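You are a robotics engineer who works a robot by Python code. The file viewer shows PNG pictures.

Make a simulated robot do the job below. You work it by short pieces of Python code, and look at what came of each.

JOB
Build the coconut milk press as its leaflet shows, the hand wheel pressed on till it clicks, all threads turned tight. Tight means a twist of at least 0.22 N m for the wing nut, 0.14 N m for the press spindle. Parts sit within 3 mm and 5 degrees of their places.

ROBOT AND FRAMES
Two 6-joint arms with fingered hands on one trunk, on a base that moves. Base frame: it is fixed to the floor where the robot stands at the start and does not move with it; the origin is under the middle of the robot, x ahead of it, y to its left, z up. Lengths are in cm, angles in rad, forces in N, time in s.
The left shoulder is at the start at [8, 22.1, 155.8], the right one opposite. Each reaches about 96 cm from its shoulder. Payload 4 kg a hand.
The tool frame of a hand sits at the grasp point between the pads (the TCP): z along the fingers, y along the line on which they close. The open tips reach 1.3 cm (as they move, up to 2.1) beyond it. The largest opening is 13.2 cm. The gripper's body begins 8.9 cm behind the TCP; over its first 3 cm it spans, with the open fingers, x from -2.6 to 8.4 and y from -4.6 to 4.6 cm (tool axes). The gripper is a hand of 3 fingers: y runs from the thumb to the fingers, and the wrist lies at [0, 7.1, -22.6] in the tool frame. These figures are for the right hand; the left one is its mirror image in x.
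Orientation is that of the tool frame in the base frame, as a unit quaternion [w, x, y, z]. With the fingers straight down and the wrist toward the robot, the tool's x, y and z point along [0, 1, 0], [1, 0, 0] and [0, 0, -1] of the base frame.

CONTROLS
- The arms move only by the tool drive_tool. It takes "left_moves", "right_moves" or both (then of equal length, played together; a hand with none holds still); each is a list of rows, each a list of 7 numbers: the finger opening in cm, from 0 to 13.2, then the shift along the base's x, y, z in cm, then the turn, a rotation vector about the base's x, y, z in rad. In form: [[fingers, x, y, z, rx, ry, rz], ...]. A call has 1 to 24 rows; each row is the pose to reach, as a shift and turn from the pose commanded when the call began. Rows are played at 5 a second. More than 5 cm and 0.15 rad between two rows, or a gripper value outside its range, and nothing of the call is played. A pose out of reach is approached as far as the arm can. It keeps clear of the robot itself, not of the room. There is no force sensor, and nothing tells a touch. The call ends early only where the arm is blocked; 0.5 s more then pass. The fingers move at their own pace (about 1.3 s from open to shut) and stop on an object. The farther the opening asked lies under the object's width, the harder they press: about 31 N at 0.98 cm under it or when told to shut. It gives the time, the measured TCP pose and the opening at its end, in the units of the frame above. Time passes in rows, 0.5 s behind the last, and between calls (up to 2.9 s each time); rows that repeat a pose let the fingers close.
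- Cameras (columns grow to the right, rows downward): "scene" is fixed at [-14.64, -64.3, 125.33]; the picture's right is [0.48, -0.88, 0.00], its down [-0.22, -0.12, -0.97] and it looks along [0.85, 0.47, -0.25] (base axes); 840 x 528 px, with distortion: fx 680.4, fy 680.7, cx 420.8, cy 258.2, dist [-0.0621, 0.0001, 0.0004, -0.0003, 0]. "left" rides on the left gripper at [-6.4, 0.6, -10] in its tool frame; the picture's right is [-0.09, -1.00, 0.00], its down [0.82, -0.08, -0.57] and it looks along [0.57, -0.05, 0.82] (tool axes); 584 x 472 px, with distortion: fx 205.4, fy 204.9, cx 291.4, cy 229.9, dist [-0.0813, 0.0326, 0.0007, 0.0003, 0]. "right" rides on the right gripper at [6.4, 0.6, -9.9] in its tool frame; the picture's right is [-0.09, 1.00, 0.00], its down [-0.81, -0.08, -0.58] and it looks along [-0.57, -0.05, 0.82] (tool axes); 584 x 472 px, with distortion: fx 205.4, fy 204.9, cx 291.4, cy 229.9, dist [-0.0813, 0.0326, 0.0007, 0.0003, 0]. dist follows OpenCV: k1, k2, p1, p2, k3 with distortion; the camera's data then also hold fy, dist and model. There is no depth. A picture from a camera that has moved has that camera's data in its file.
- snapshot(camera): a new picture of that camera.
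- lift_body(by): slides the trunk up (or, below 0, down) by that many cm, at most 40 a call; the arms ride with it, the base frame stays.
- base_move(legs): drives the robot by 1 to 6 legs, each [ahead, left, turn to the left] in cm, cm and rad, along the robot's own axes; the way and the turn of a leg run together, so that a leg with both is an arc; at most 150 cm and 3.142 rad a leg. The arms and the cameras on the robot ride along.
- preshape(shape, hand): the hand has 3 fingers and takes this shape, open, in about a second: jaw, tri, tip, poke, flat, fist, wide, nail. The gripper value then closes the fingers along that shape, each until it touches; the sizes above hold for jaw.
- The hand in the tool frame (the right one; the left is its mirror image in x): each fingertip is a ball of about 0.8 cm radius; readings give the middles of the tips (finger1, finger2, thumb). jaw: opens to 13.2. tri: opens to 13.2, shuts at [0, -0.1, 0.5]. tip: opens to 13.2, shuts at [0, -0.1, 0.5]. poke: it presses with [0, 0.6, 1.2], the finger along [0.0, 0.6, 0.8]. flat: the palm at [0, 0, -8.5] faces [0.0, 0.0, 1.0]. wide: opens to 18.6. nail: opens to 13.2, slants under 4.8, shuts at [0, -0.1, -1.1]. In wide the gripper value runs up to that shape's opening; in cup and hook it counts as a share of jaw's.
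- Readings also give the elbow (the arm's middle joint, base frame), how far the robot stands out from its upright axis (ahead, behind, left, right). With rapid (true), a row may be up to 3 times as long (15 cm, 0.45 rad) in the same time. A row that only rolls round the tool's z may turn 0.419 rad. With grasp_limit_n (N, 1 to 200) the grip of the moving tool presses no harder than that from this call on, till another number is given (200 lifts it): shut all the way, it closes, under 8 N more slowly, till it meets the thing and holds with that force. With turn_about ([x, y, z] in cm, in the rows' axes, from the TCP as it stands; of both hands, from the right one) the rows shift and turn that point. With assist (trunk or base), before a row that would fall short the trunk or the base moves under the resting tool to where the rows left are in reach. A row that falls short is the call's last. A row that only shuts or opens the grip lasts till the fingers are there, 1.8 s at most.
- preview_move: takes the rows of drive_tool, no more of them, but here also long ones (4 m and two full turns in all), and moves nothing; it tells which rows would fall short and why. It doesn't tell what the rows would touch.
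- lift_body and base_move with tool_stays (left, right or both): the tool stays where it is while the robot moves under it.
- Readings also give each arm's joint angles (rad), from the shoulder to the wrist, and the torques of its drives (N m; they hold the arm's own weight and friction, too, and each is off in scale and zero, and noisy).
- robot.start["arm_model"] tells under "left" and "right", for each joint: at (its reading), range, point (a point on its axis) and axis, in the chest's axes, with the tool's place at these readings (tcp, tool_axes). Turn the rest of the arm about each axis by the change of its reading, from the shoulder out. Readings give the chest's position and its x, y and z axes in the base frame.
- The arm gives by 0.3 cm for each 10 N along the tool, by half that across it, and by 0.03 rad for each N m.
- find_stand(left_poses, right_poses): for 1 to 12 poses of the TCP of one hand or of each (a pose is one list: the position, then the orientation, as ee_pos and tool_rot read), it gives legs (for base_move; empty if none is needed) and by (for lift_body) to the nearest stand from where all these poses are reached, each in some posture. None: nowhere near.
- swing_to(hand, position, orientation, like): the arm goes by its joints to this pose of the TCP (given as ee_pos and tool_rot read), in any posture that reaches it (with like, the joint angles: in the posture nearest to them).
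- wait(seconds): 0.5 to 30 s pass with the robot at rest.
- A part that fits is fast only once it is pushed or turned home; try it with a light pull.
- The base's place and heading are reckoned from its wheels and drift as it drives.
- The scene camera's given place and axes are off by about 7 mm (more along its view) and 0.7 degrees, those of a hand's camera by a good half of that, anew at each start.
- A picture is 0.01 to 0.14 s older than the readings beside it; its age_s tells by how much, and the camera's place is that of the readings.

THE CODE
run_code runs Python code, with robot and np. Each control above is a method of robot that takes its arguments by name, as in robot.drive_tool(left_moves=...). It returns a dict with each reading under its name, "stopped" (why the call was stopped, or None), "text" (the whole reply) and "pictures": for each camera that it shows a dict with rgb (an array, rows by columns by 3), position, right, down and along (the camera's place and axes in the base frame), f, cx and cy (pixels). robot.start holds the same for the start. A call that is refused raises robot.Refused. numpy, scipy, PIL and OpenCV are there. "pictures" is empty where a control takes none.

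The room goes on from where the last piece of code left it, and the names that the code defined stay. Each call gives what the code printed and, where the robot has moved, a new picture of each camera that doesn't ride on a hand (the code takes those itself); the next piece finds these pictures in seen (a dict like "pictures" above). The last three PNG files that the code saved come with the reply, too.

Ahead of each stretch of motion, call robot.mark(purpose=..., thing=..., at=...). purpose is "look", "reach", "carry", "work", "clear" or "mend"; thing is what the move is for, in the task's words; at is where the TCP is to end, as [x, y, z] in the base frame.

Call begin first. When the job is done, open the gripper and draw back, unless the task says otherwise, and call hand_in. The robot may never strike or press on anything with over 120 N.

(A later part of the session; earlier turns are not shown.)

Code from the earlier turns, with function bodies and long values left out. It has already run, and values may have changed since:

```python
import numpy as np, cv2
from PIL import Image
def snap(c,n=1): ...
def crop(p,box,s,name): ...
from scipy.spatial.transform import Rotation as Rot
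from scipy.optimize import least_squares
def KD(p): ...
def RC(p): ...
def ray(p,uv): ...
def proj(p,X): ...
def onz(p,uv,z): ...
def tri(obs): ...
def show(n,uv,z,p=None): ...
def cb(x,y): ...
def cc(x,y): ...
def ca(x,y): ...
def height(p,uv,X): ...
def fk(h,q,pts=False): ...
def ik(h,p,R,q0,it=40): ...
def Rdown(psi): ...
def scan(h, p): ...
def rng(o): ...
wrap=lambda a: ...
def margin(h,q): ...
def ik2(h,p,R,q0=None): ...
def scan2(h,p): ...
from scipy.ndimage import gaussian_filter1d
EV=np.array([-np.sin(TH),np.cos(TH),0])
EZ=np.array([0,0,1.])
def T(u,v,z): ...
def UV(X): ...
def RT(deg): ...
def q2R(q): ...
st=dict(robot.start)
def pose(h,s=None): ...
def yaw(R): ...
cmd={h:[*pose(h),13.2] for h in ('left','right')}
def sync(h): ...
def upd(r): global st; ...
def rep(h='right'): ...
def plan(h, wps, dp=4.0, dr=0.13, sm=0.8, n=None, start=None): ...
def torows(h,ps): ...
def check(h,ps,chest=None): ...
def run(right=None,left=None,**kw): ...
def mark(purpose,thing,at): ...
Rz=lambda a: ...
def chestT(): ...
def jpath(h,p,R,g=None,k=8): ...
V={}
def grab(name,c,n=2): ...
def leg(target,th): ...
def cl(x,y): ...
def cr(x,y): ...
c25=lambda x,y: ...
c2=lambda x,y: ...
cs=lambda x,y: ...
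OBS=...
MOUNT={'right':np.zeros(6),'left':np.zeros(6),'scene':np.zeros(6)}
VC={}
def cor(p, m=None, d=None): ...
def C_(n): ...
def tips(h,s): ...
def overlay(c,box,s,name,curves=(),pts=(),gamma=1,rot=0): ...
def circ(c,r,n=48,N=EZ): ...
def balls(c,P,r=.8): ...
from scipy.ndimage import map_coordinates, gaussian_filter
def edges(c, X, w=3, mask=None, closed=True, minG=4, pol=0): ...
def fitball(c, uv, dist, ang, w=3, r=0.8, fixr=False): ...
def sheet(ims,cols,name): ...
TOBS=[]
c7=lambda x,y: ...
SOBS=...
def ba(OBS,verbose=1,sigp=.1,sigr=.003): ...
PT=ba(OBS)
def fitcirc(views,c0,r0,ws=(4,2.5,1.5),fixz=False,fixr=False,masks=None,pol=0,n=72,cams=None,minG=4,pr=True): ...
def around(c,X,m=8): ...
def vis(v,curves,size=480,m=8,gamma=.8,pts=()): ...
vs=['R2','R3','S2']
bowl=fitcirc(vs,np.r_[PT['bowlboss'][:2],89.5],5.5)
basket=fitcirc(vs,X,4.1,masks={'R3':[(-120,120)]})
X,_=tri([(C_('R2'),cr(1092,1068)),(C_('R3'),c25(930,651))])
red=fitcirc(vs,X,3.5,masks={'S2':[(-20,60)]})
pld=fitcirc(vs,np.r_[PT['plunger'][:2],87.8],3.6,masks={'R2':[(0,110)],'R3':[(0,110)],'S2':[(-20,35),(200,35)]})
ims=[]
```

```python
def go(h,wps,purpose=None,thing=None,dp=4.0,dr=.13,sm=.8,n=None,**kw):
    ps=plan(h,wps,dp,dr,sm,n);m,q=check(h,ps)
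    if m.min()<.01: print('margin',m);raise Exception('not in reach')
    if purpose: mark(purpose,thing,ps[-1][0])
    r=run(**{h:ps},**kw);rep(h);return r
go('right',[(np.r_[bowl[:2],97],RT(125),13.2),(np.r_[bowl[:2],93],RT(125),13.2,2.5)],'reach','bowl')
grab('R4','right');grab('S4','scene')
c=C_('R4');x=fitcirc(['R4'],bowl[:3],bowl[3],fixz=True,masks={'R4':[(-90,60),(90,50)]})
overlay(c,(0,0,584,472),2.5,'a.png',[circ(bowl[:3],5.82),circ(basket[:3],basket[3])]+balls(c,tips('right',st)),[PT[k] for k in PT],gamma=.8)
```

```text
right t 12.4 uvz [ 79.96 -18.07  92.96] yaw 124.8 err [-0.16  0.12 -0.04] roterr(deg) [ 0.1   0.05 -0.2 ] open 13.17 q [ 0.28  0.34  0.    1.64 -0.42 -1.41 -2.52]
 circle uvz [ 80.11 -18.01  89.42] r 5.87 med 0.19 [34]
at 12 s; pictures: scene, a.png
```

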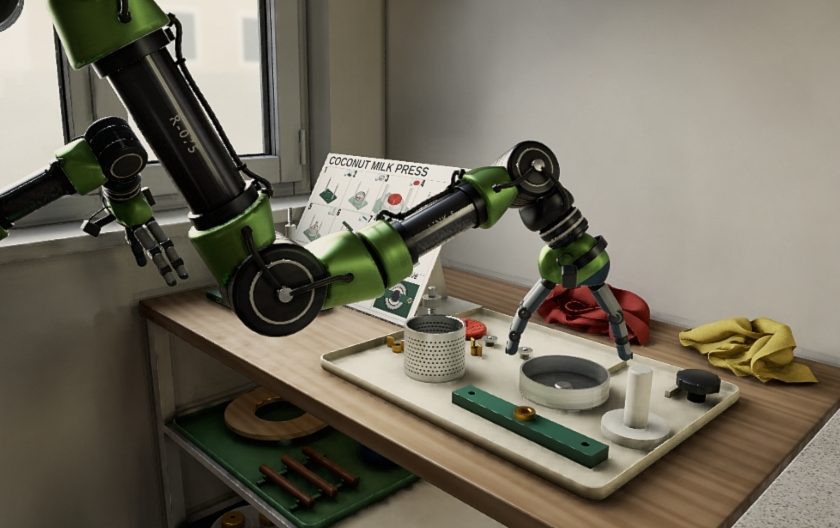

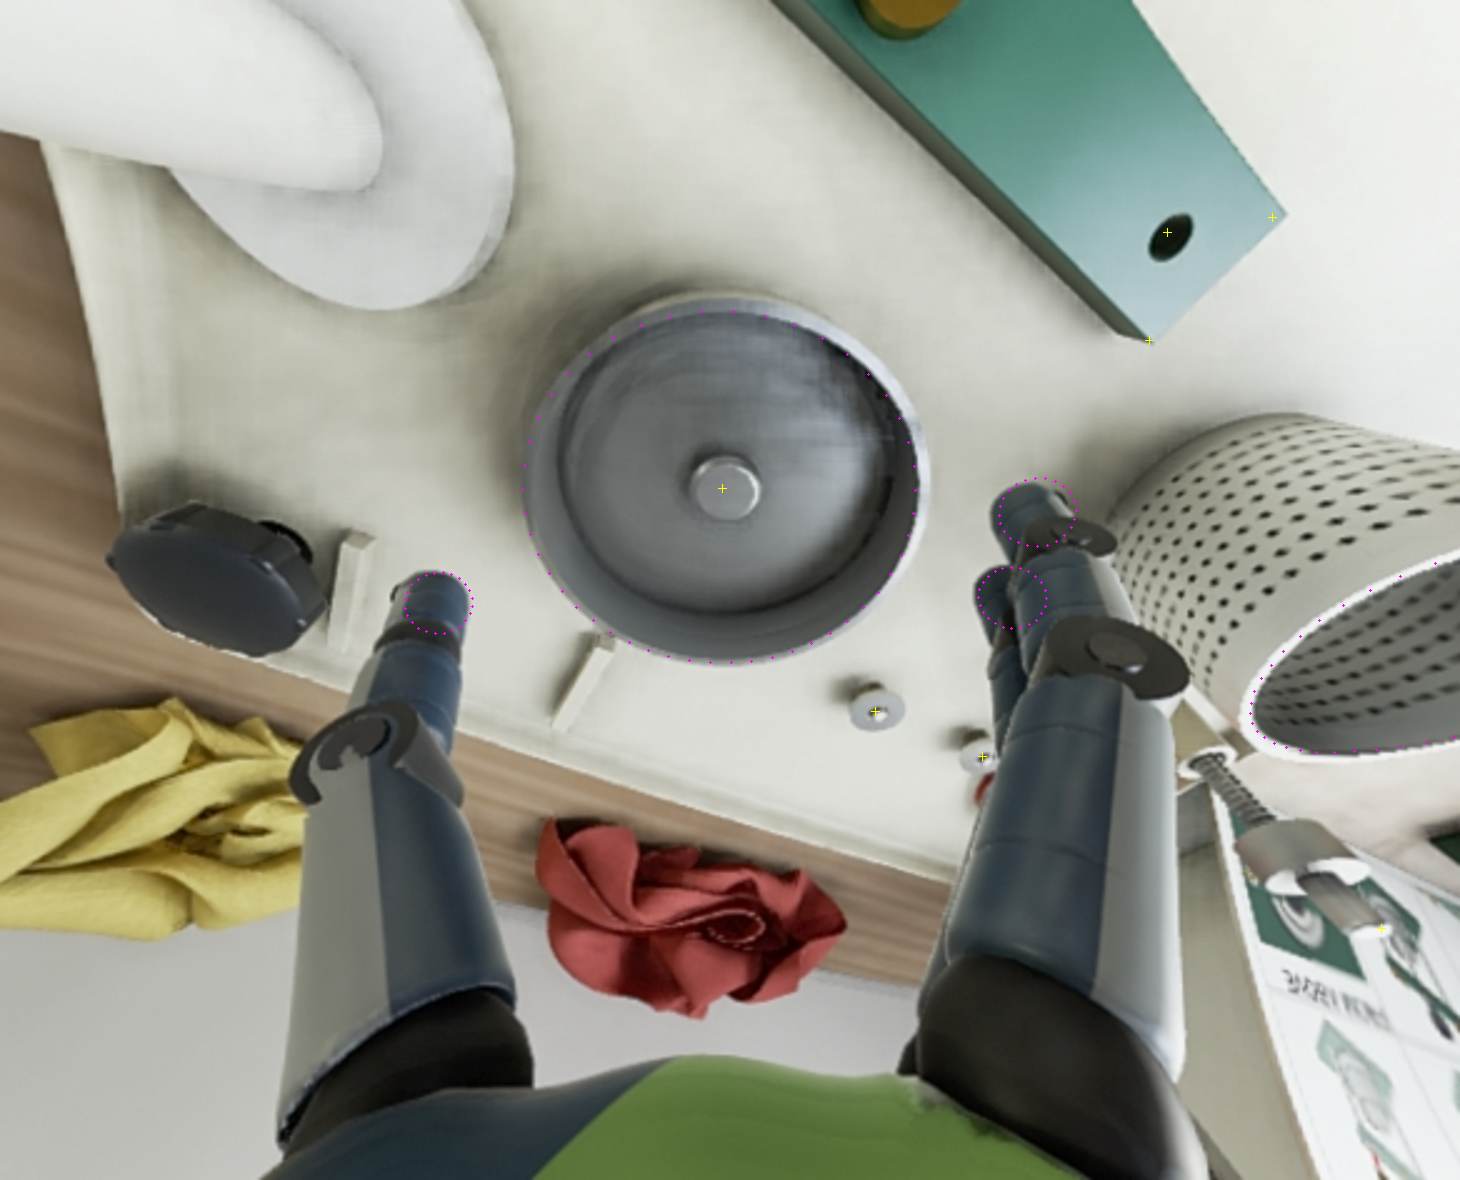

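```python
def grip(h,g,limit=None,extra=0):
    kw={} if limit is None else {'grasp_limit_n':limit}
    ps=[(cmd[h][0],cmd[h][1],g)]*(1+extra);r=run(**{h:ps},**kw)
    print('open',st[h+'_opening'],'tips',st[h+'_fingertips'],'t',st['t']);return r
for k,uv in {'h1':c25(1171,237),'bc3':c25(1288,214),'bc4':c25(1152,343),'washer2':c25(877,710),'bowlboss':c25(725,490),'spindle':c25(1371,929)}.items(): OBS[k]['R4']=uv
g=cmd['right'][0]+T(.15,.06,0);g[2]=88.7
ps=plan('right',[(g,None,13.2,2.0)],sm=.5)+[(g,cmd['right'][1],10.5)]
mark('reach','bowl',g)
run(right=ps,grasp_limit_n=20);rep();print(st['right_fingertips'])
grab('R5','right');c=C_('R5')
overlay(c,(0,0,584,472),2,'a.png',[circ(bowl[:3],5.82)]+balls(c,tips('right',st)),gamma=.8)
```

```text
right t 14.6 uvz [ 80.29 -18.28  88.66] yaw 124.8 err [ 0.03 -0.16 -0.04] roterr(deg) [ 0.   0.  -0.2] open 12.31 q [ 0.28  0.32  0.    1.54 -0.43 -1.3  -2.47]
[[1.21, 6.71, 0.59], [-1.24, 6.59, 0.68], [0.0, -6.5, 0.58]]
at 15 s; pictures: scene, a.png
```

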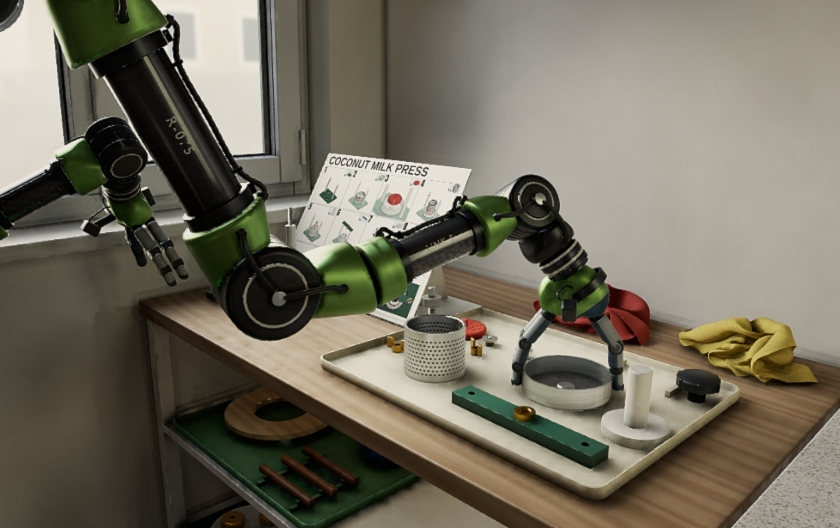

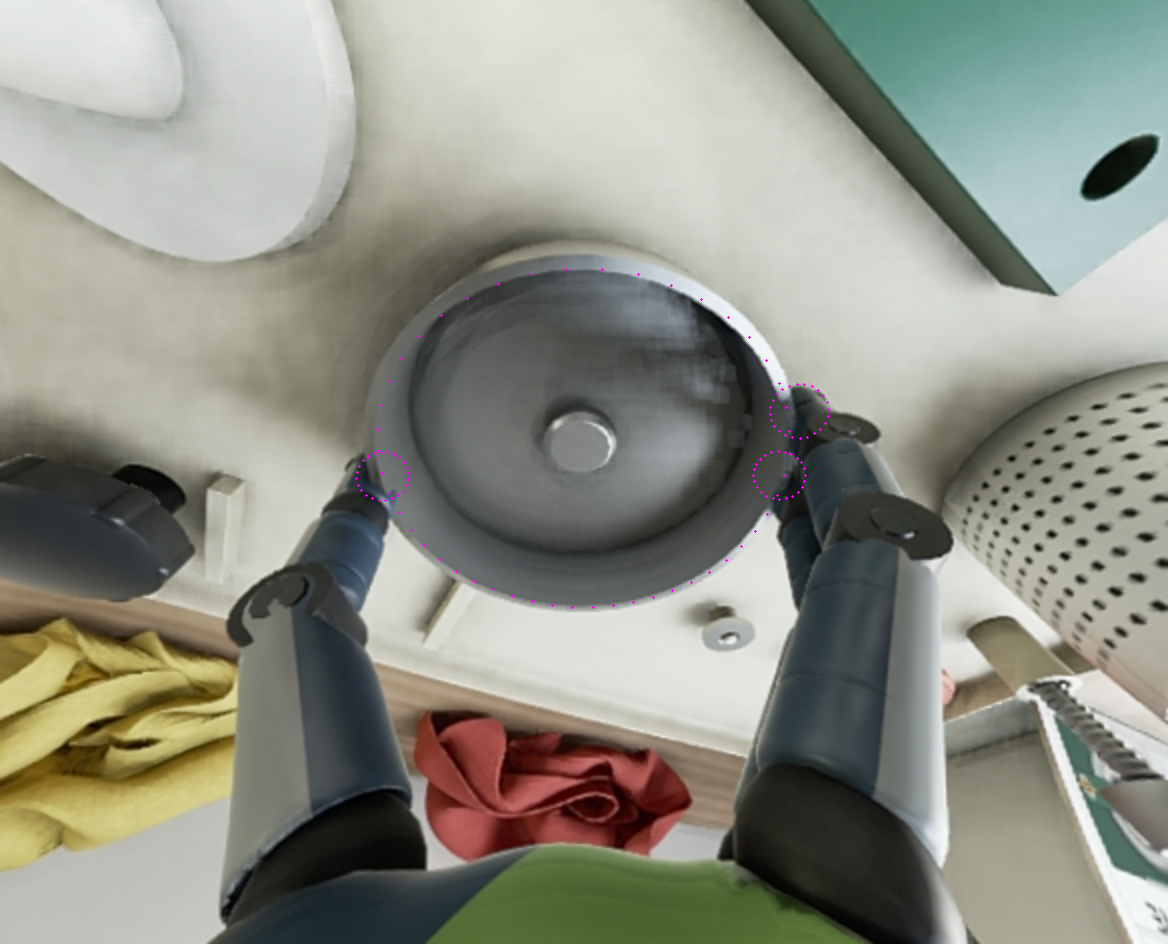

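```python
def skel(h,p,R):
    C,c=chestT();q,q2,e=ik2(h,C.T@(p-c),C.T@R,st[h+'_joint angles']);t,Rr,P,A=fk(h,q,True)
    W=lambda x:C@x+c
    return dict(q=q,e=e,m=margin(h,q),elbow=W(P[3]),fore=W(P[4]),wrist=W(P[5]),palm=p+R@[0,0,-12],cam=p+R@[6.4 if h=='right' else -6.4,.6,-10],tcp=p)
def segd(a,b,c,d):
    s=np.linspace(0,1,30)[:,None];return np.min(np.linalg.norm((a+(b-a)*s)[:,None]-(c+(d-c)*s)[None],axis=2))
kl=skel('left',*pose('left'));print({k:UV(v) for k,v in kl.items() if k in('elbow','wrist','palm','cam')})
for ps_ in (120,135,150,180):
  for z in (90,110):
    k=skel('right',T(72,43.3,z),RT(ps_))
    print(ps_,z,k['q'],round(k['m'],2),UV(k['elbow']),UV(k['wrist']),'post %.1f'%segd(k['fore'],k['wrist'],T(72,34.5,88),T(72,34.5,106)),'Lwrist %.1f'%segd(k['fore'],k['wrist'],kl['wrist'],kl['palm']),'Lhand %.1f'%segd(k['fore'],k['wrist'],kl['tcp'],kl['palm']))
ps=plan('right',[(T(80.2,-18.2,96),None,None,2.5),(T(76,-8,106),RT(128),None),(T(70,25,111),RT(135),None),(T(72,43.2,111),RT(138),None)])
print(len(ps),check('right',ps)[0]);print(robot.preview_move(right_moves=torows('right',ps))['text'])
print(robot.preview_move(right_moves=torows('right',[(T(76,-8,106),RT(128),10.5),(T(72,43.2,111),RT(138),10.5),(T(72,43.2,90),RT(138),10.5)]))['text'])
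```

```text
{'elbow': array([ 14.18,  50.17, 105.19]), 'wrist': array([ 44.97,  40.7 , 117.31]), 'palm': array([ 48.68,  47.67, 107.35]), 'cam': array([ 43.35,  47.1 , 103.27])}
120 90 [-0.88  0.74  0.    0.88 -0.67 -1.83 -1.33] 0.17 [ 46.43  23.07 114.61] [ 68.46  49.42 112.57] post 13.7 Lwrist 13.2 Lhand 14.8
120 110 [-0.88  0.87  0.    1.24 -0.83 -2.19 -1.69] -0.18 [ 48.36  25.35 118.41] [ 68.47  49.42 132.57] post 21.9 Lwrist 13.0 Lhand 20.3
135 90 [-0.89  0.67  0.    1.01 -0.7  -1.71 -1.57] 0.29 [ 45.11  21.75 112.68] [ 67.    48.3  112.57] post 13.9 Lwrist 13.0 Lhand 14.3
135 110 [-0.89  0.82  0.    1.33 -0.81 -2.06 -1.91] -0.06 [ 47.51  24.64 116.92] [ 67.    48.3  132.57] post 22.0 Lwrist 12.4 Lhand 19.9
150 90 [-0.89  0.6   0.    1.12 -0.68 -1.58 -1.8 ] 0.42 [ 43.98  20.33 111.03] [ 65.88  46.83 112.57] post 13.8 Lwrist 13.2 Lhand 14.2
150 110 [-0.88  0.77  0.    1.43 -0.75 -1.94 -2.11] 0.06 [ 46.84  23.77 115.54] [ 65.88  46.83 132.57] post 22.1 Lwrist 12.4 Lhand 19.9
180 90 [-0.86  0.5   0.    1.3  -0.52 -1.33 -2.28] 0.68 [ 42.43  17.53 108.64] [ 64.92  43.28 112.57] post 12.6 Lwrist 14.4 Lhand 15.5
180 110 [-0.86  0.69  0.    1.58 -0.51 -1.74 -2.52] 0.26 [ 46.15  21.78 113.37] [ 64.93  43.3  132.57] post 22.0 Lwrist 13.5 Lhand 20.9
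22 [ 0.53  0.5   0.48  0.46  0.42  0.33  0.24  0.17  0.11  0.07  0.02 -0.02 -0.05 -0.09 -0.11 -0.13 -0.14 -0.13 -0.11 -0.09 -0.06 -0.05]
right hand would fall short: row 12, 13, 14, 15, 16, 17, 18, 19, 20, 21, 22 (row 12: joint 5 at its end (1 is at the shoulder); short by 1.0 cm and 0.0 rad; the last pose is in reach with the trunk moved by 5.0 cm; with assist the robot looks for a place from which the rows are in reach)
right fingertips at the last pose, as now bent (base frame): [[77.5, 24.0, 110.4], [79.6, 25.1, 110.3], [85.1, 13.1, 110.4]]
right hand would fall short: row 2, 3 (row 2: joint 5 at its end (1 is at the shoulder); short by 31.4 cm and 0.105 rad; another posture of the arm reaches the last pose; with assist the robot looks for a place from which the rows are in reach)
right fingertips at the last pose, as now bent (base frame): [[77.5, 24.0, 89.4], [79.6, 25.1, 89.3], [85.1, 13.1, 89.4]]
at 15 s; pictures: scene
```

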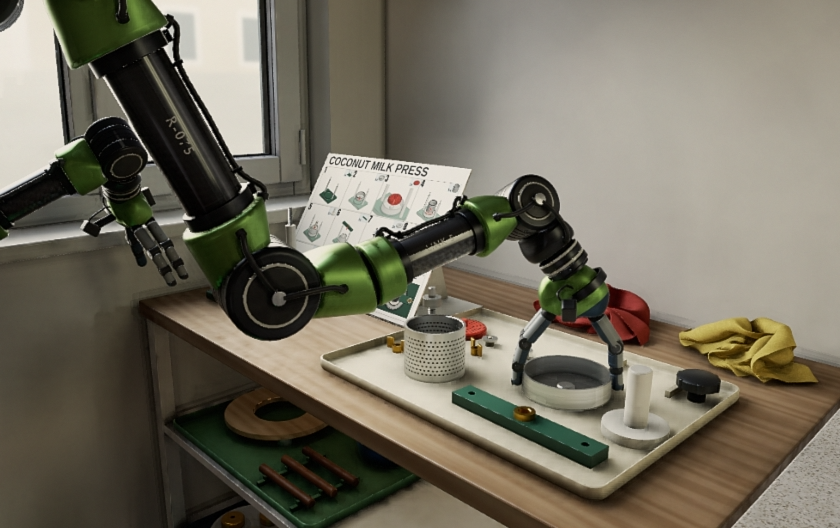

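```python
c=UV(st['chest position']);print(c)
places={'plunger':(76,-31,93.5),'wheel':(91,-31,89.5),'red':(87,6.7,88.5),'basket':(72.3,-1,92),'bar':(67.6,-21,87.8),'washer':(86,-7,87.5),'nut1':(73.5,8,87.5),'press':(72,43.3,90),'over':(72,43.3,113),'postL':(72.3,52.2,105),'postR':(72,34.5,105),'spind':(72,43.3,109)}
print(' '*10,''.join('|' if d%90==0 else ' ' for d in range(-180,181,10)))
for zc in (146,150):
    print(zc)
    for n,(u,v,z) in places.items():
        print(f'R {n:8s}',scan2('right',np.array([u-c[0],v-c[1],z-zc]))[:37])
```

```text
[ 21.02  23.52 139.71]
           |        |        |        |        |
146
R plunger  .....................................
R wheel    xxxxxxxxxxxxxxxxxxxxxxxxxxxxxxxx#.+xx
R red      ..############xxxxxxxxxx############.
R basket   .#########+...............+########+.
R bar      ########+.............+#########+.+##
R washer   +###########xxxxxxxxxxx############.+
R nut1     +.##########+.............+#########+
R press    ####.+###########xxxxxxxxxxxx########
R over     ###+..######++..................+####
R postL    ####+.+##########xxxxxxxxxxxxx#######
R postR    ###..+######+..................+#####
R spind    ###+..#######+.................++####
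150
R plunger  ...........+xxxxxx##############..###
R wheel    xxxxxxxxxxxxxxxxxxxxxxxxxxxxxxxxxxxxx
R red      ..#########xxxxxxxxxxxxxxxx#########.
R basket   .#########++.............+#########+.
R bar      #########+...........+###########.###
R washer   +#########xxxxxxxxxxxxxxx##########.+
R nut1     +.###########++.........++##########+
R press    ####.+#########xxxxxxxxxxxxxxxx######
R over     ###+..#######+.................++####
R postL    ####+.+#########xxxxxxxxxxxxxxx######
R postR    ###..+#######+................+######
R spind    ####..########+................+#####
at 15 s; pictures: none, as the robot has not moved
```

```python
mark('carry','bowl',pose('right')[0]+[0,0,6])
r=upd(robot.lift_body(by=6))
for h in cmd: cmd[h][0]=cmd[h][0]+[0,0,6]
rep();print(st['right_fingertips'])
p=grab('R6','right')
def tilt(deg): return Rot.from_rotvec(-EV*np.radians(deg)).as_matrix()
ps=plan('right',[(T(80,-17.5,99.5),None,None,3),(T(75,-8,105),RT(132),None),(T(70,22,111),RT(143),None),(T(72,43.2,111),RT(147),None)])
pl=plan('left',[(T(51,47.5,97),tilt(30)@RT(-90),None)],n=10)
print(len(ps),check('right',ps)[0],check('left',pl));pv=robot.preview_move(right_moves=torows('right',ps),left_moves=torows('left',pl+[pl[-1]]*(len(ps)-10)))['text'];print(pv)
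crop(p,(0,0,584,472),2,'a.png')
```

```text
right t 16.0 uvz [ 80.26 -18.24  94.56] yaw 124.8 err [ 0.   -0.11 -0.14] roterr(deg) [ 0.1   0.05 -0.2 ] open 12.17 q [ 0.28  0.32  0.    1.53 -0.43 -1.3  -2.47]
[[1.21, 6.71, 0.59], [-1.24, 6.59, 0.68], [0.0, -6.5, 0.58]]
20 [0.53 0.51 0.48 0.46 0.41 0.35 0.29 0.24 0.2  0.16 0.11 0.08 0.05 0.03 0.03 0.04 0.05 0.08 0.1  0.12] (array([0.01, 0.02, 0.03, 0.04, 0.05, 0.07, 0.08, 0.1 , 0.11, 0.12]), array([-0.43, -0.73,  0.  ,  2.45, -0.84, -1.59, -1.01]))
every row is in reach
left fingertips at the last pose, as now bent (base frame): [[60.3, 22.6, 95.8], [62.2, 21.9, 97.0], [65.8, 36.4, 96.5]]
right fingertips at the last pose, as now bent (base frame): [[76.6, 23.2, 110.3], [78.6, 24.6, 110.2], [85.9, 13.7, 110.3]]
at 16 s; pictures: scene, a.png
```

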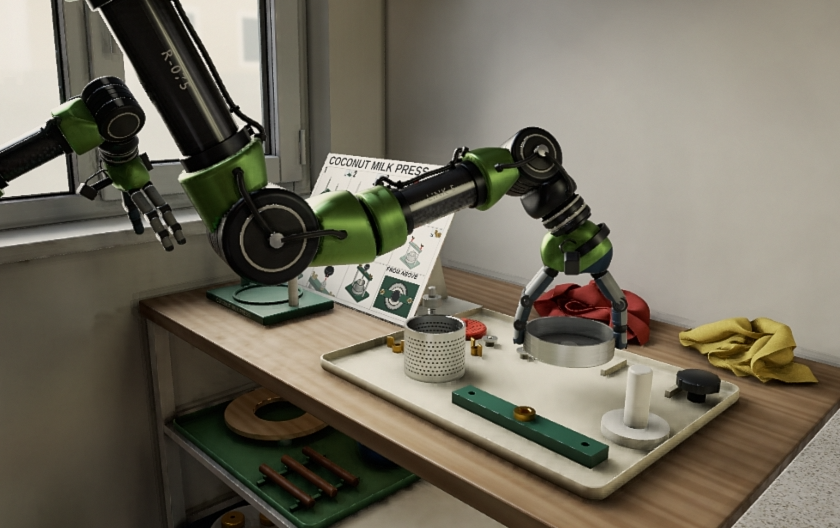

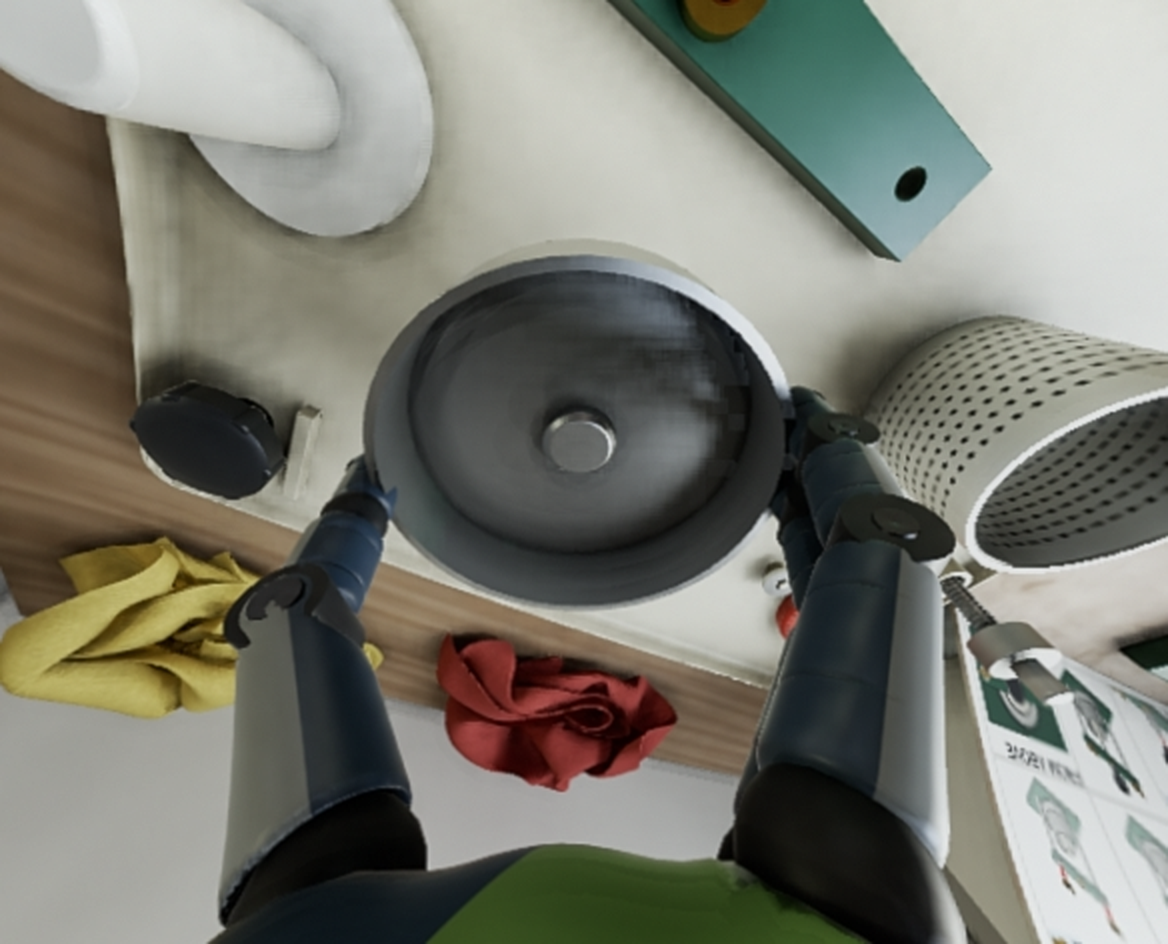

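```python
for tg,tl,yw in [((51,47.5,97),30,-90),((52,48.5,98),25,-90),((52,49,98),25,-80),((53,49.5,99),25,-85)]:
    k=skel('left',T(*tg),tilt(tl)@RT(yw));print(tg,tl,k['q'],{n:UV(v) for n,v in k.items() if n in('elbow','wrist','cam')})
    kr=skel('right',T(72,43.3,90),RT(130));print('   ',segd(kr['elbow'],kr['wrist'],k['wrist'],k['tcp']),kr['q'],kr['m'],UV(kr['elbow']))
print(UV(st['left_elbow']))
for z in (96,97,98,99): print(z,UV(onz(C_('L2'),(500,18),z)),UV(onz(C_('L2'),(321,297),z)),UV(onz(C_('S2'),(0,248),z)),UV(onz(C_('S2'),(150,228),z)))
```

```text
(51, 47.5, 97) 30 [-0.43 -0.73  0.    2.45 -0.84 -1.59 -1.01] {'elbow': array([  8.54,  54.97, 115.38]), 'wrist': array([ 39.72,  40.44, 116.54]), 'cam': array([ 40.46,  46.9 , 102.46])}
    16.033559326381845 [-0.89  0.73  0.    0.72 -0.68 -1.6  -1.35] 0.4101733933786227 [ 46.15  22.83 120.38]
(52, 48.5, 98) 25 [-0.29 -0.65  0.    2.47 -0.79 -1.62 -1.24] {'elbow': array([  9.82,  51.22, 113.68]), 'wrist': array([ 42.47,  41.44, 118.46]), 'cam': array([ 41.97,  47.9 , 104.36])}
    14.33615458942505 [-0.89  0.73  0.    0.72 -0.68 -1.6  -1.35] 0.4101733933786227 [ 46.15  22.83 120.38]
(52, 49, 98) 25 [-0.23 -0.62  0.    2.47 -0.74 -1.71 -1.17] {'elbow': array([ 10.59,  49.84, 113.03]), 'wrist': array([ 43.58,  42.04, 118.97]), 'cam': array([ 42.16,  47.3 , 104.44])}
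    13.921665955324878 [-0.89  0.73  0.    0.72 -0.68 -1.6  -1.35] 0.4101733933786227 [ 46.15  22.83 120.38]
(53, 49.5, 99) 25 [-0.19 -0.6   0.    2.49 -0.75 -1.66 -1.28] {'elbow': array([ 10.99,  49.13, 112.73]), 'wrist': array([ 44.02,  42.46, 119.71]), 'cam': array([ 43.04,  48.34, 105.39])}
    13.649545977332904 [-0.89  0.73  0.    0.72 -0.68 -1.6  -1.35] 0.4101733933786227 [ 46.15  22.83 120.38]
[ 14.07  50.29 111.53]
96 [45.66 62.78 96.  ] [119.03  62.77  96.  ] [35.96 81.89 96.  ] [66.24 81.75 96.  ]
97 [45.56 62.11 97.  ] [115.76  62.09  97.  ] [34.95 76.92 97.  ] [64.21 76.78 97.  ]
98 [45.46 61.43 98.  ] [112.5   61.42  98.  ] [33.95 71.95 98.  ] [62.18 71.81 98.  ]
99 [45.36 60.75 99.  ] [109.23  60.74  99.  ] [32.94 66.97 99.  ] [60.15 66.84 99.  ]
at 16 s; pictures: none, as the robot has not moved
```

```python
pl=plan('left',[(T(51.5,48,98),tilt(27)@RT(-88),None)],n=10)
mark('carry','bowl',ps[-1][0])
run(right=ps,left=pl);rep();rep('left')
grab('R7','right');grab('L7','left');grab('S7','scene')
c=C_('R7');overlay(c,(0,0,584,472),2.5,'a.png',[circ(PT['ring'],6.2)],[PT[k] for k in PT],gamma=.8)
c=C_('L7');overlay(c,(0,0,584,472),2.5,'b.png',[circ(PT['ring'],6.2)],[PT[k] for k in PT],gamma=.8)
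```

```text
right t 21.2 uvz [ 72.01  43.24 110.77] yaw 146.8 err [ 0.01  0.04 -0.23] roterr(deg) [ 0.16 -0.02 -0.21] open 12.14 q [-0.89  0.7   0.    1.39 -0.74 -1.9  -1.99]
left t 21.2 uvz [51.66 48.09 97.94] yaw -88.4 err [ 0.16  0.09 -0.06] roterr(deg) [-0.   -0.01 -0.19] open 13.21 q [-0.35 -0.69  0.    2.48 -0.8  -1.64 -1.13]
Traceback (most recent call last):
  File "code23", line 6, in <module>
    c=C_('R7');overlay(c,(0,0,584,472),2.5,'a.png',[circ(PT['ring'],6.2)],[PT[k] for k in PT],gamma=.8)
               ~~~~~~~^^^^^^^^^^^^^^^^^^^^^^^^^^^^^^^^^^^^^^^^^^^^^^^^^^^^^^^^^^^^^^^^^^^^^^^^^^^^^^^^^
  File "code13", line 70, in overlay
    q=f(proj(c,X) if len(X)==3 else X);cv2.drawMarker(a,tuple(int(round(t)) for t in q),(255,255,0),cv2.MARKER_CROSS,9,1)
                                       ~~~~~~~~~~~~~~^^^^^^^^^^^^^^^^^^^^^^^^^^^^^^^^^^^^^^^^^^^^^^^^^^^^^^^^^^^^^^^^^^^^
cv2.error: OpenCV(4.12.0) :-1: error: (-5:Bad argument) in function 'drawMarker'
> Overload resolution failed:
>  - Can't parse 'position'. Sequence item with index 0 has a wrong type
>  - Can't parse 'position'. Sequence item with index 0 has a wrong type
at 21 s; pictures: scene
```

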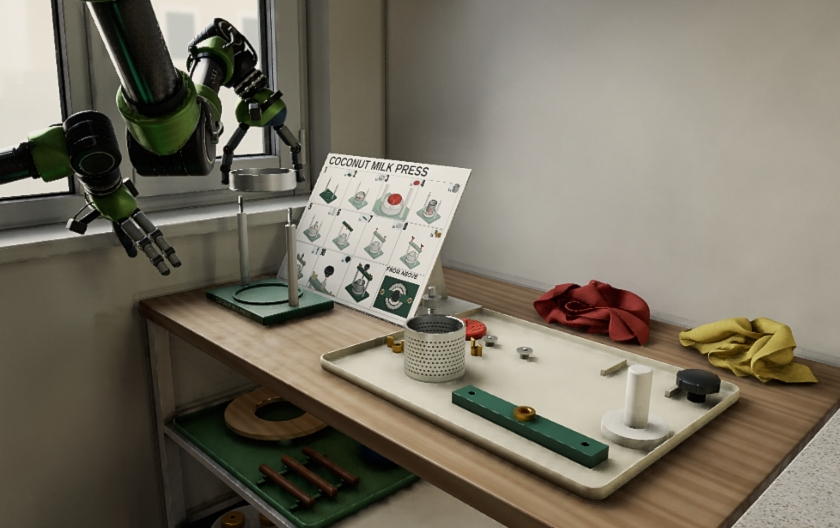

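```python
def overlay(c,box,s,name,curves=(),pts=(),gamma=1,rot=0):
    rgb=(255*(c['rgb']/255.)**gamma).astype(np.uint8)
    im=Image.fromarray(rgb).crop(box);a=np.array(im.resize((int(round(im.width*s)),int(round(im.height*s))),Image.BICUBIC))
    f=lambda uv:np.clip((np.array(uv)+.5-box[:2])*s-.5,-1e4,1e4)
    front=lambda X:(np.array(X)-c['position'])@c['along']>.3*np.linalg.norm(np.array(X)-c['position'],axis=-1)
    for X in curves:
        X=np.array(X)
        for q in f(proj(c,X))[front(X)]: cv2.circle(a,tuple(int(round(t)) for t in q),1,(255,0,255),-1)
    for X in pts:
        if len(X)==3 and not front(X): continue
        q=f(proj(c,X) if len(X)==3 else X);cv2.drawMarker(a,tuple(int(round(t)) for t in q),(255,255,0),cv2.MARKER_CROSS,9,1)
    im=Image.fromarray(a)
    if rot: im=im.rotate(rot)
    if name: im.save(name)
    return im
c=C_('R7');overlay(c,(0,0,584,472),2.5,'a.png',[circ(PT['ring'],6.2)],[PT[k] for k in PT],gamma=.8)
c=C_('L7');overlay(c,(0,0,584,472),2.5,'b.png',[circ(PT['ring'],6.2)],[PT[k] for k in PT],gamma=.8)
```

```text
at 21 s; pictures: a.png, b.png
```

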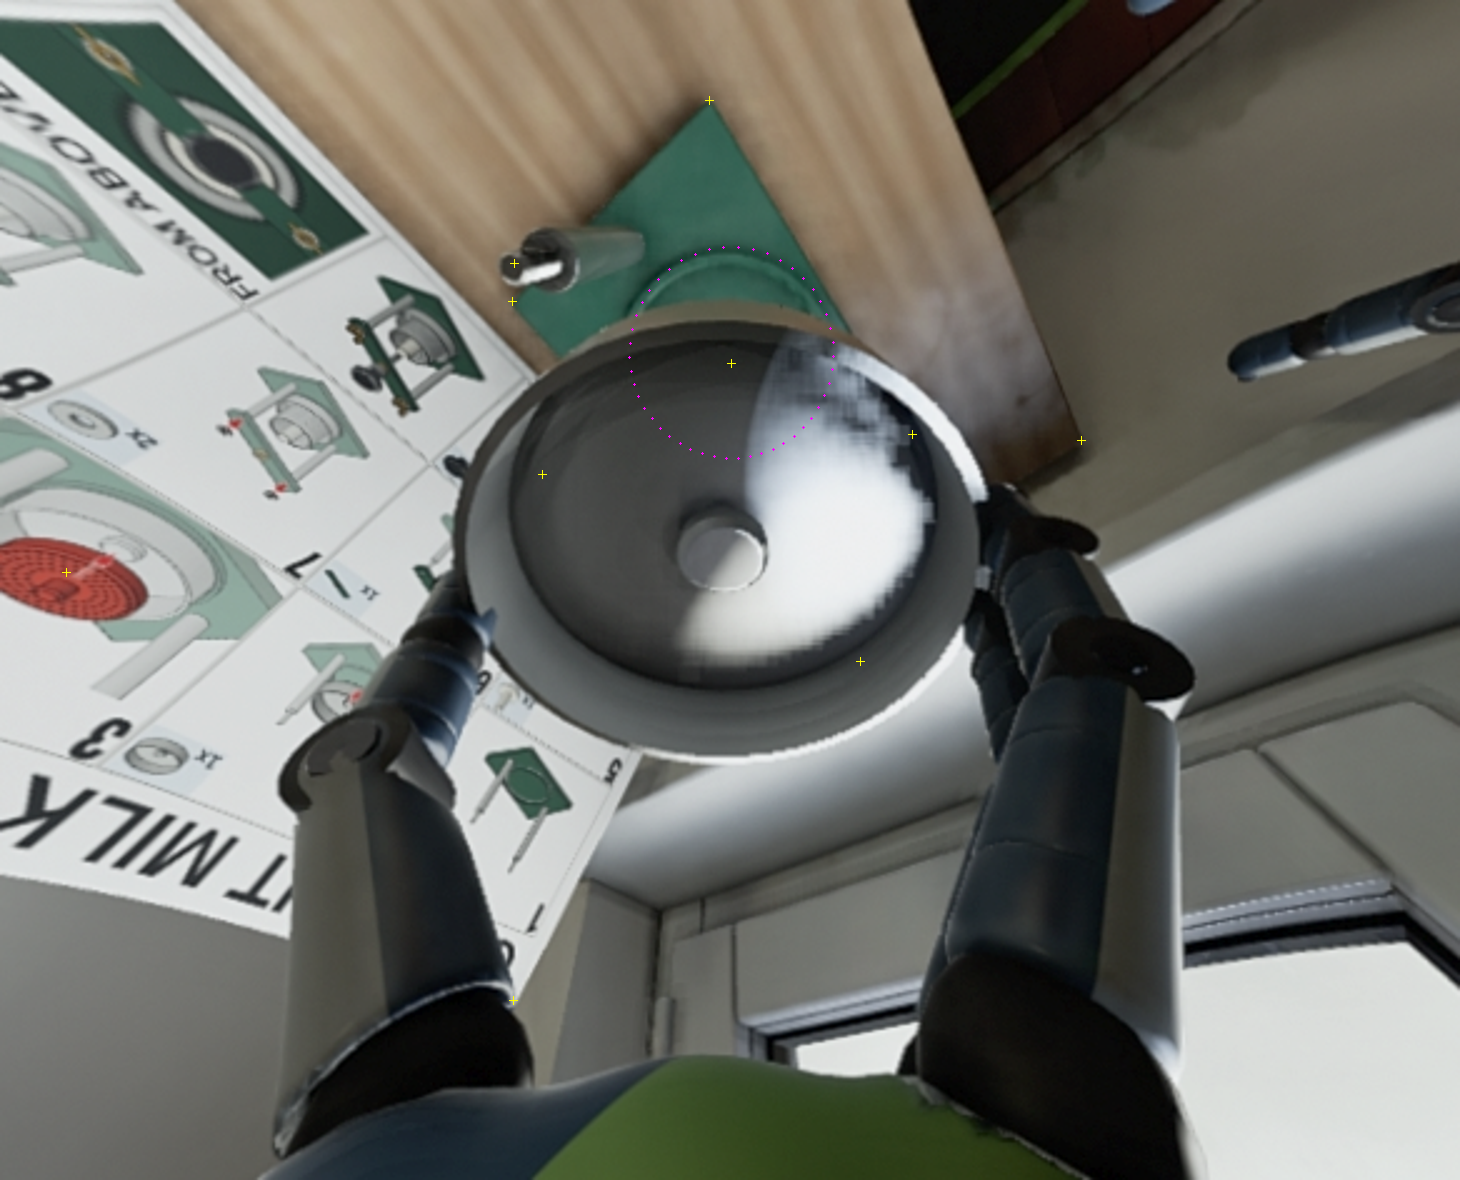

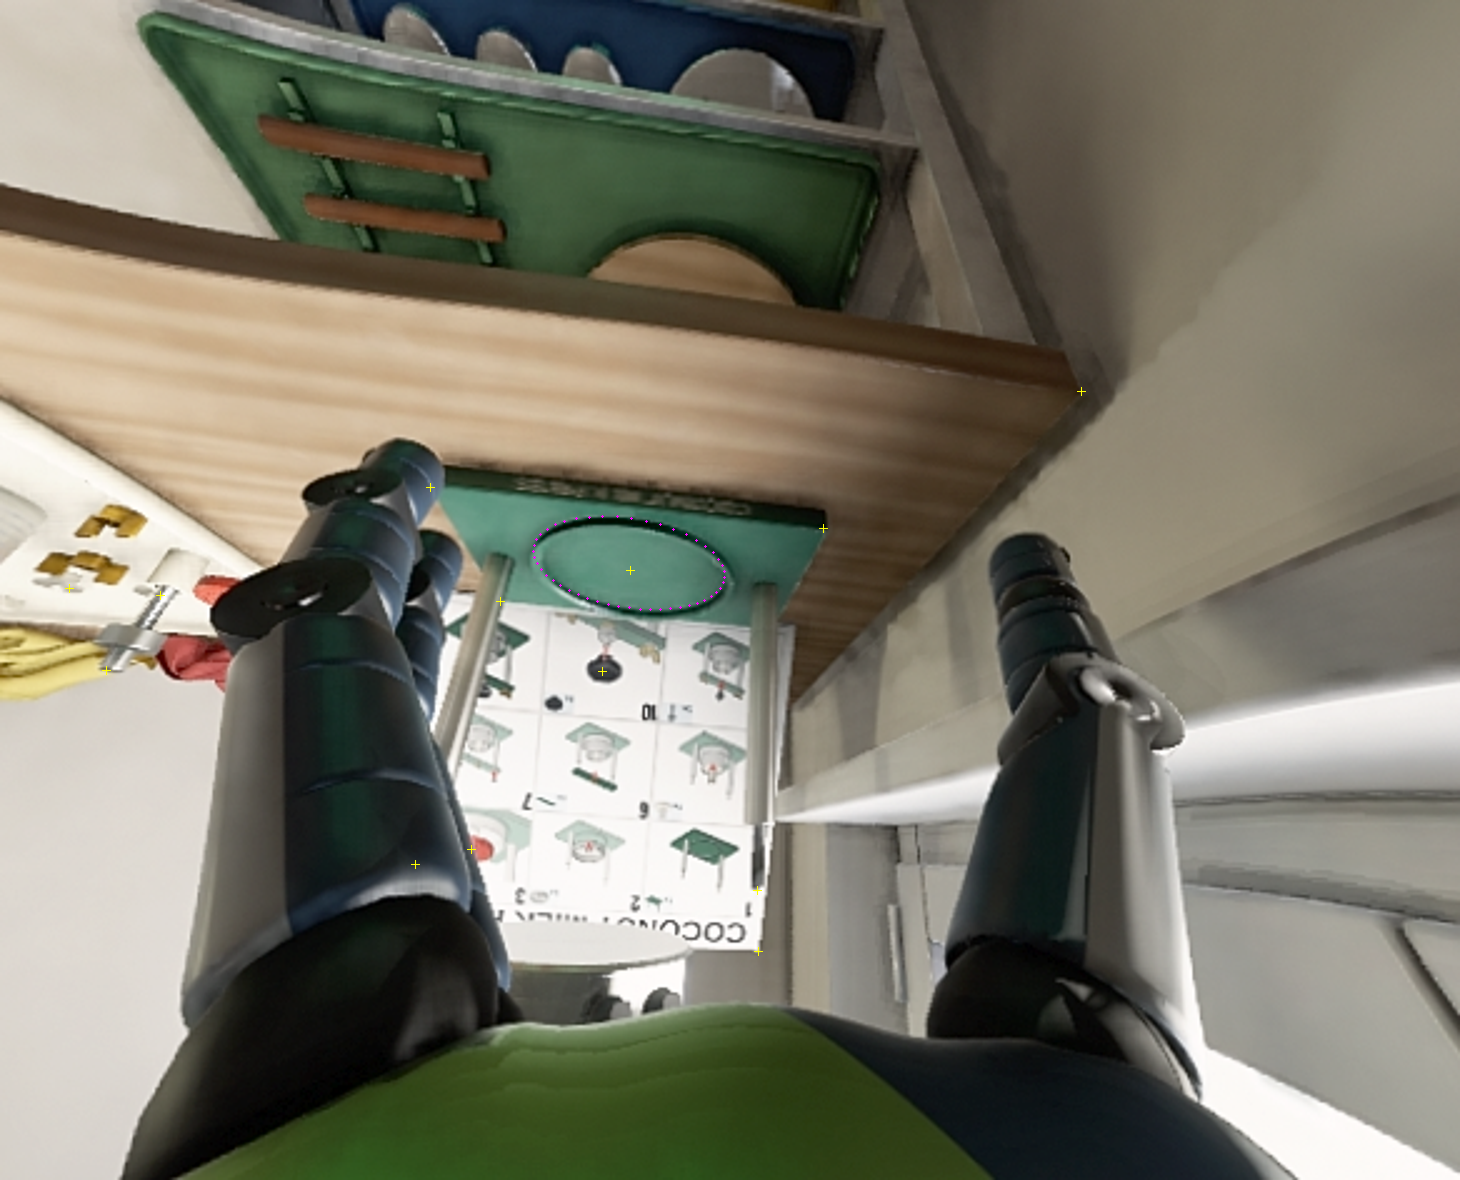

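```python
def rectify(c,O,a,b,w,h,s):
    xs,ys=np.meshgrid(np.arange(int(w*s))/s,np.arange(int(h*s))/s)
    X=O+xs.reshape(-1,1)*a+ys.reshape(-1,1)*b
    uv=proj(c,X).reshape(xs.shape+(2,)).astype(np.float32)
    return Image.fromarray(cv2.remap(c['rgb'],uv[...,0],uv[...,1],cv2.INTER_CUBIC))
n=np.cross(PT['leaf_red']-PT['leaf_tl'],PT['leaf_wheel']-PT['leaf_tl']);n/=np.linalg.norm(n)
a=np.cross(n,EZ);a/=np.linalg.norm(a);a*=-np.sign(a@EV);b=np.cross(n,a);b*=-np.sign(b[2])
LEAF=(PT['leaf_tl'],a,b)
rectify(C_('R7'),PT['leaf_tl']+14*a,a,b,30,31,45).save('a.png')
OBS['pl_nr']['R7']=c25(709,102);OBS['pl_fr']['R7']=c25(513,305);OBS['studR']['R7']=c25(514,269);OBS['tab_nl']['R7']=c25(1083,446);OBS['leaf_tl']['R7']=c25(511,1005)
OBS['pl_nl']['L7']=c25(824,528);OBS['leaf_wheel']['L7']=c25(604,669);OBS['tab_nl']['L7']=c25(1081,391);OBS['leaf_tl']['L7']=c25(759,951);OBS['spindle']['L7']=c25(112,668)
OBS.pop('ring')
PT=ba(OBS)
crop(V['R7'],(185,30,355,150),8,'b.png')
```

```text
right [ 0.2  -0.68 -0.7 ] [ 0.06 -0.14 -0.05]
left [ 0.06  0.04 -0.02] [-0.03 -0.25  0.29]
scene [-0.06 -0.43  0.33] [ 0.77  1.23 -0.38]
L2 [ 0.01 -0.01  0.04] [ 0.05 -0.    0.04]
L3 [ 0.02 -0.02 -0.01] [-0.06  0.01 -0.03]
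L7 [-0.01  0.03  0.07] [-0.05 -0.03 -0.04]
R2 [-0.01  0.07  0.08] [ 0.08  0.06 -0.06]
R3 [ 0.07 -0.02 -0.07] [ 0.26  0.08 -0.03]
R4 [-0.02 -0.04 -0.02] [-0.07 -0.15  0.09]
R7 [-0.05 -0.   -0.08] [-0.11  0.06  0.09]
tips [ 0.64 -1.25 -1.24  1.43 -1.53  0.99 -0.37 -0.88  1.08 -0.37 -0.78  1.05 -2.87  0.87 -0.9  -0.16 -0.48  0.39 -0.44 -0.36]
h1 [ 68.01 -12.06  87.99] {'R2': (0.1, 0.1), 'R3': (-0.0, 0.5), 'S2': (-0.0, 0.1), 'R4': (0.0, -0.2)}
h2 [ 67.16 -29.72  88.06] {'R2': (0.2, 0.0), 'R3': (-0.0, -0.0), 'S2': (0.1, -0.0)}
boss [ 67.61 -20.89  88.85] {'R2': (-0.2, 0.1), 'R3': (0.0, -0.1), 'S2': (-0.1, 0.0)}
bc1 [ 65.41 -31.55  87.99] {'R2': (0.1, -0.5), 'R3': (0.3, 0.0), 'S2': (0.5, -0.2)}
bc2 [ 68.74 -31.74  87.92] {'R2': (-0.2, 0.2), 'R3': (0.4, -0.3), 'S2': (0.3, -0.1)}
bc3 [ 66.45 -10.05  87.97] {'R2': (0.1, -0.5), 'R3': (0.2, -0.6), 'S2': (-0.1, -0.8), 'R4': (-0.3, 0.1)}
bc4 [ 69.78 -10.18  87.95] {'R2': (0.1, 0.2), 'R3': (-0.5, 0.0), 'S2': (-0.1, 0.2), 'R4': (0.2, 0.1)}
plunger [ 75.93 -31.02  94.86] {'R2': (-0.2, 0.3), 'R3': (-0.1, -0.0), 'S2': (-0.3, 0.1)}
washer2 [85.84 -7.06 87.77] {'R2': (-0.1, -0.4), 'R3': (0.0, -0.1), 'S2': (-0.1, 0.3), 'R4': (-0.1, 0.5)}
washer1 [85.99 -0.14 87.74] {'R2': (-0.1, -0.2), 'R3': (0.0, 0.2), 'S2': (-0.0, 0.1)}
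bowlboss [ 79.88 -18.19  87.52] {'R2': (-0.1, -0.2), 'R3': (0.2, 0.5), 'S2': (0.1, -0.0), 'R4': (0.0, -0.2)}
spindle [79.66  6.77 95.83] {'R2': (1.0, 1.5), 'S2': (0.9, 1.3), 'L3': (-0.1, 0.0), 'R4': (0.2, -0.2), 'L7': (-0.0, 0.1)}
studR [ 72.03  34.6  105.94] {'L2': (0.1, -0.3), 'S2': (0.0, -0.3), 'R7': (-0.1, -0.0)}
studL [ 72.34  52.21 105.97] {'L2': (0.0, -0.0), 'S2': (0.0, -0.0)}
pl_nl [65.06 54.25 87.69] {'L2': (0.2, 0.3), 'L3': (-0.3, -0.6), 'S2': (0.1, -0.6), 'L7': (0.1, -0.1)}
pl_nr [64.74 32.58 87.86] {'L2': (-0.5, 0.4), 'S2': (-0.0, 0.3), 'R7': (0.3, 0.2)}
pl_fr [79.45 32.32 87.91] {'R2': (-0.6, -0.0), 'R3': (-0.1, 0.0), 'S2': (-0.4, -0.4), 'R7': (0.1, -0.0)}
leaf_red [ 92.91  30.25 105.87] {'L2': (0.0, 0.1), 'S2': (0.1, -0.1), 'R3': (0.1, -0.2)}
leaf_wheel [84.58 40.34 91.2 ] {'L2': (-0.3, -0.6), 'L3': (0.4, 0.1), 'S2': (0.2, 0.1), 'R3': (0.0, -0.1), 'L7': (-0.1, 0.5)}
leaf_tl [ 96.97  56.31 112.67] {'L2': (0.1, 0.3), 'S2': (0.0, 0.1), 'R2': (0.1, -0.1), 'R7': (0.0, 0.0), 'L7': (-0.2, -0.3)}
tab_nl [55.21 63.26 85.69] {'L2': (0.3, -0.1), 'L3': (0.0, 0.3), 'S2': (0.2, 0.1), 'R7': (-0.3, -0.7), 'L7': (0.1, 0.0)}
at 21 s; pictures: a.png, b.png
```

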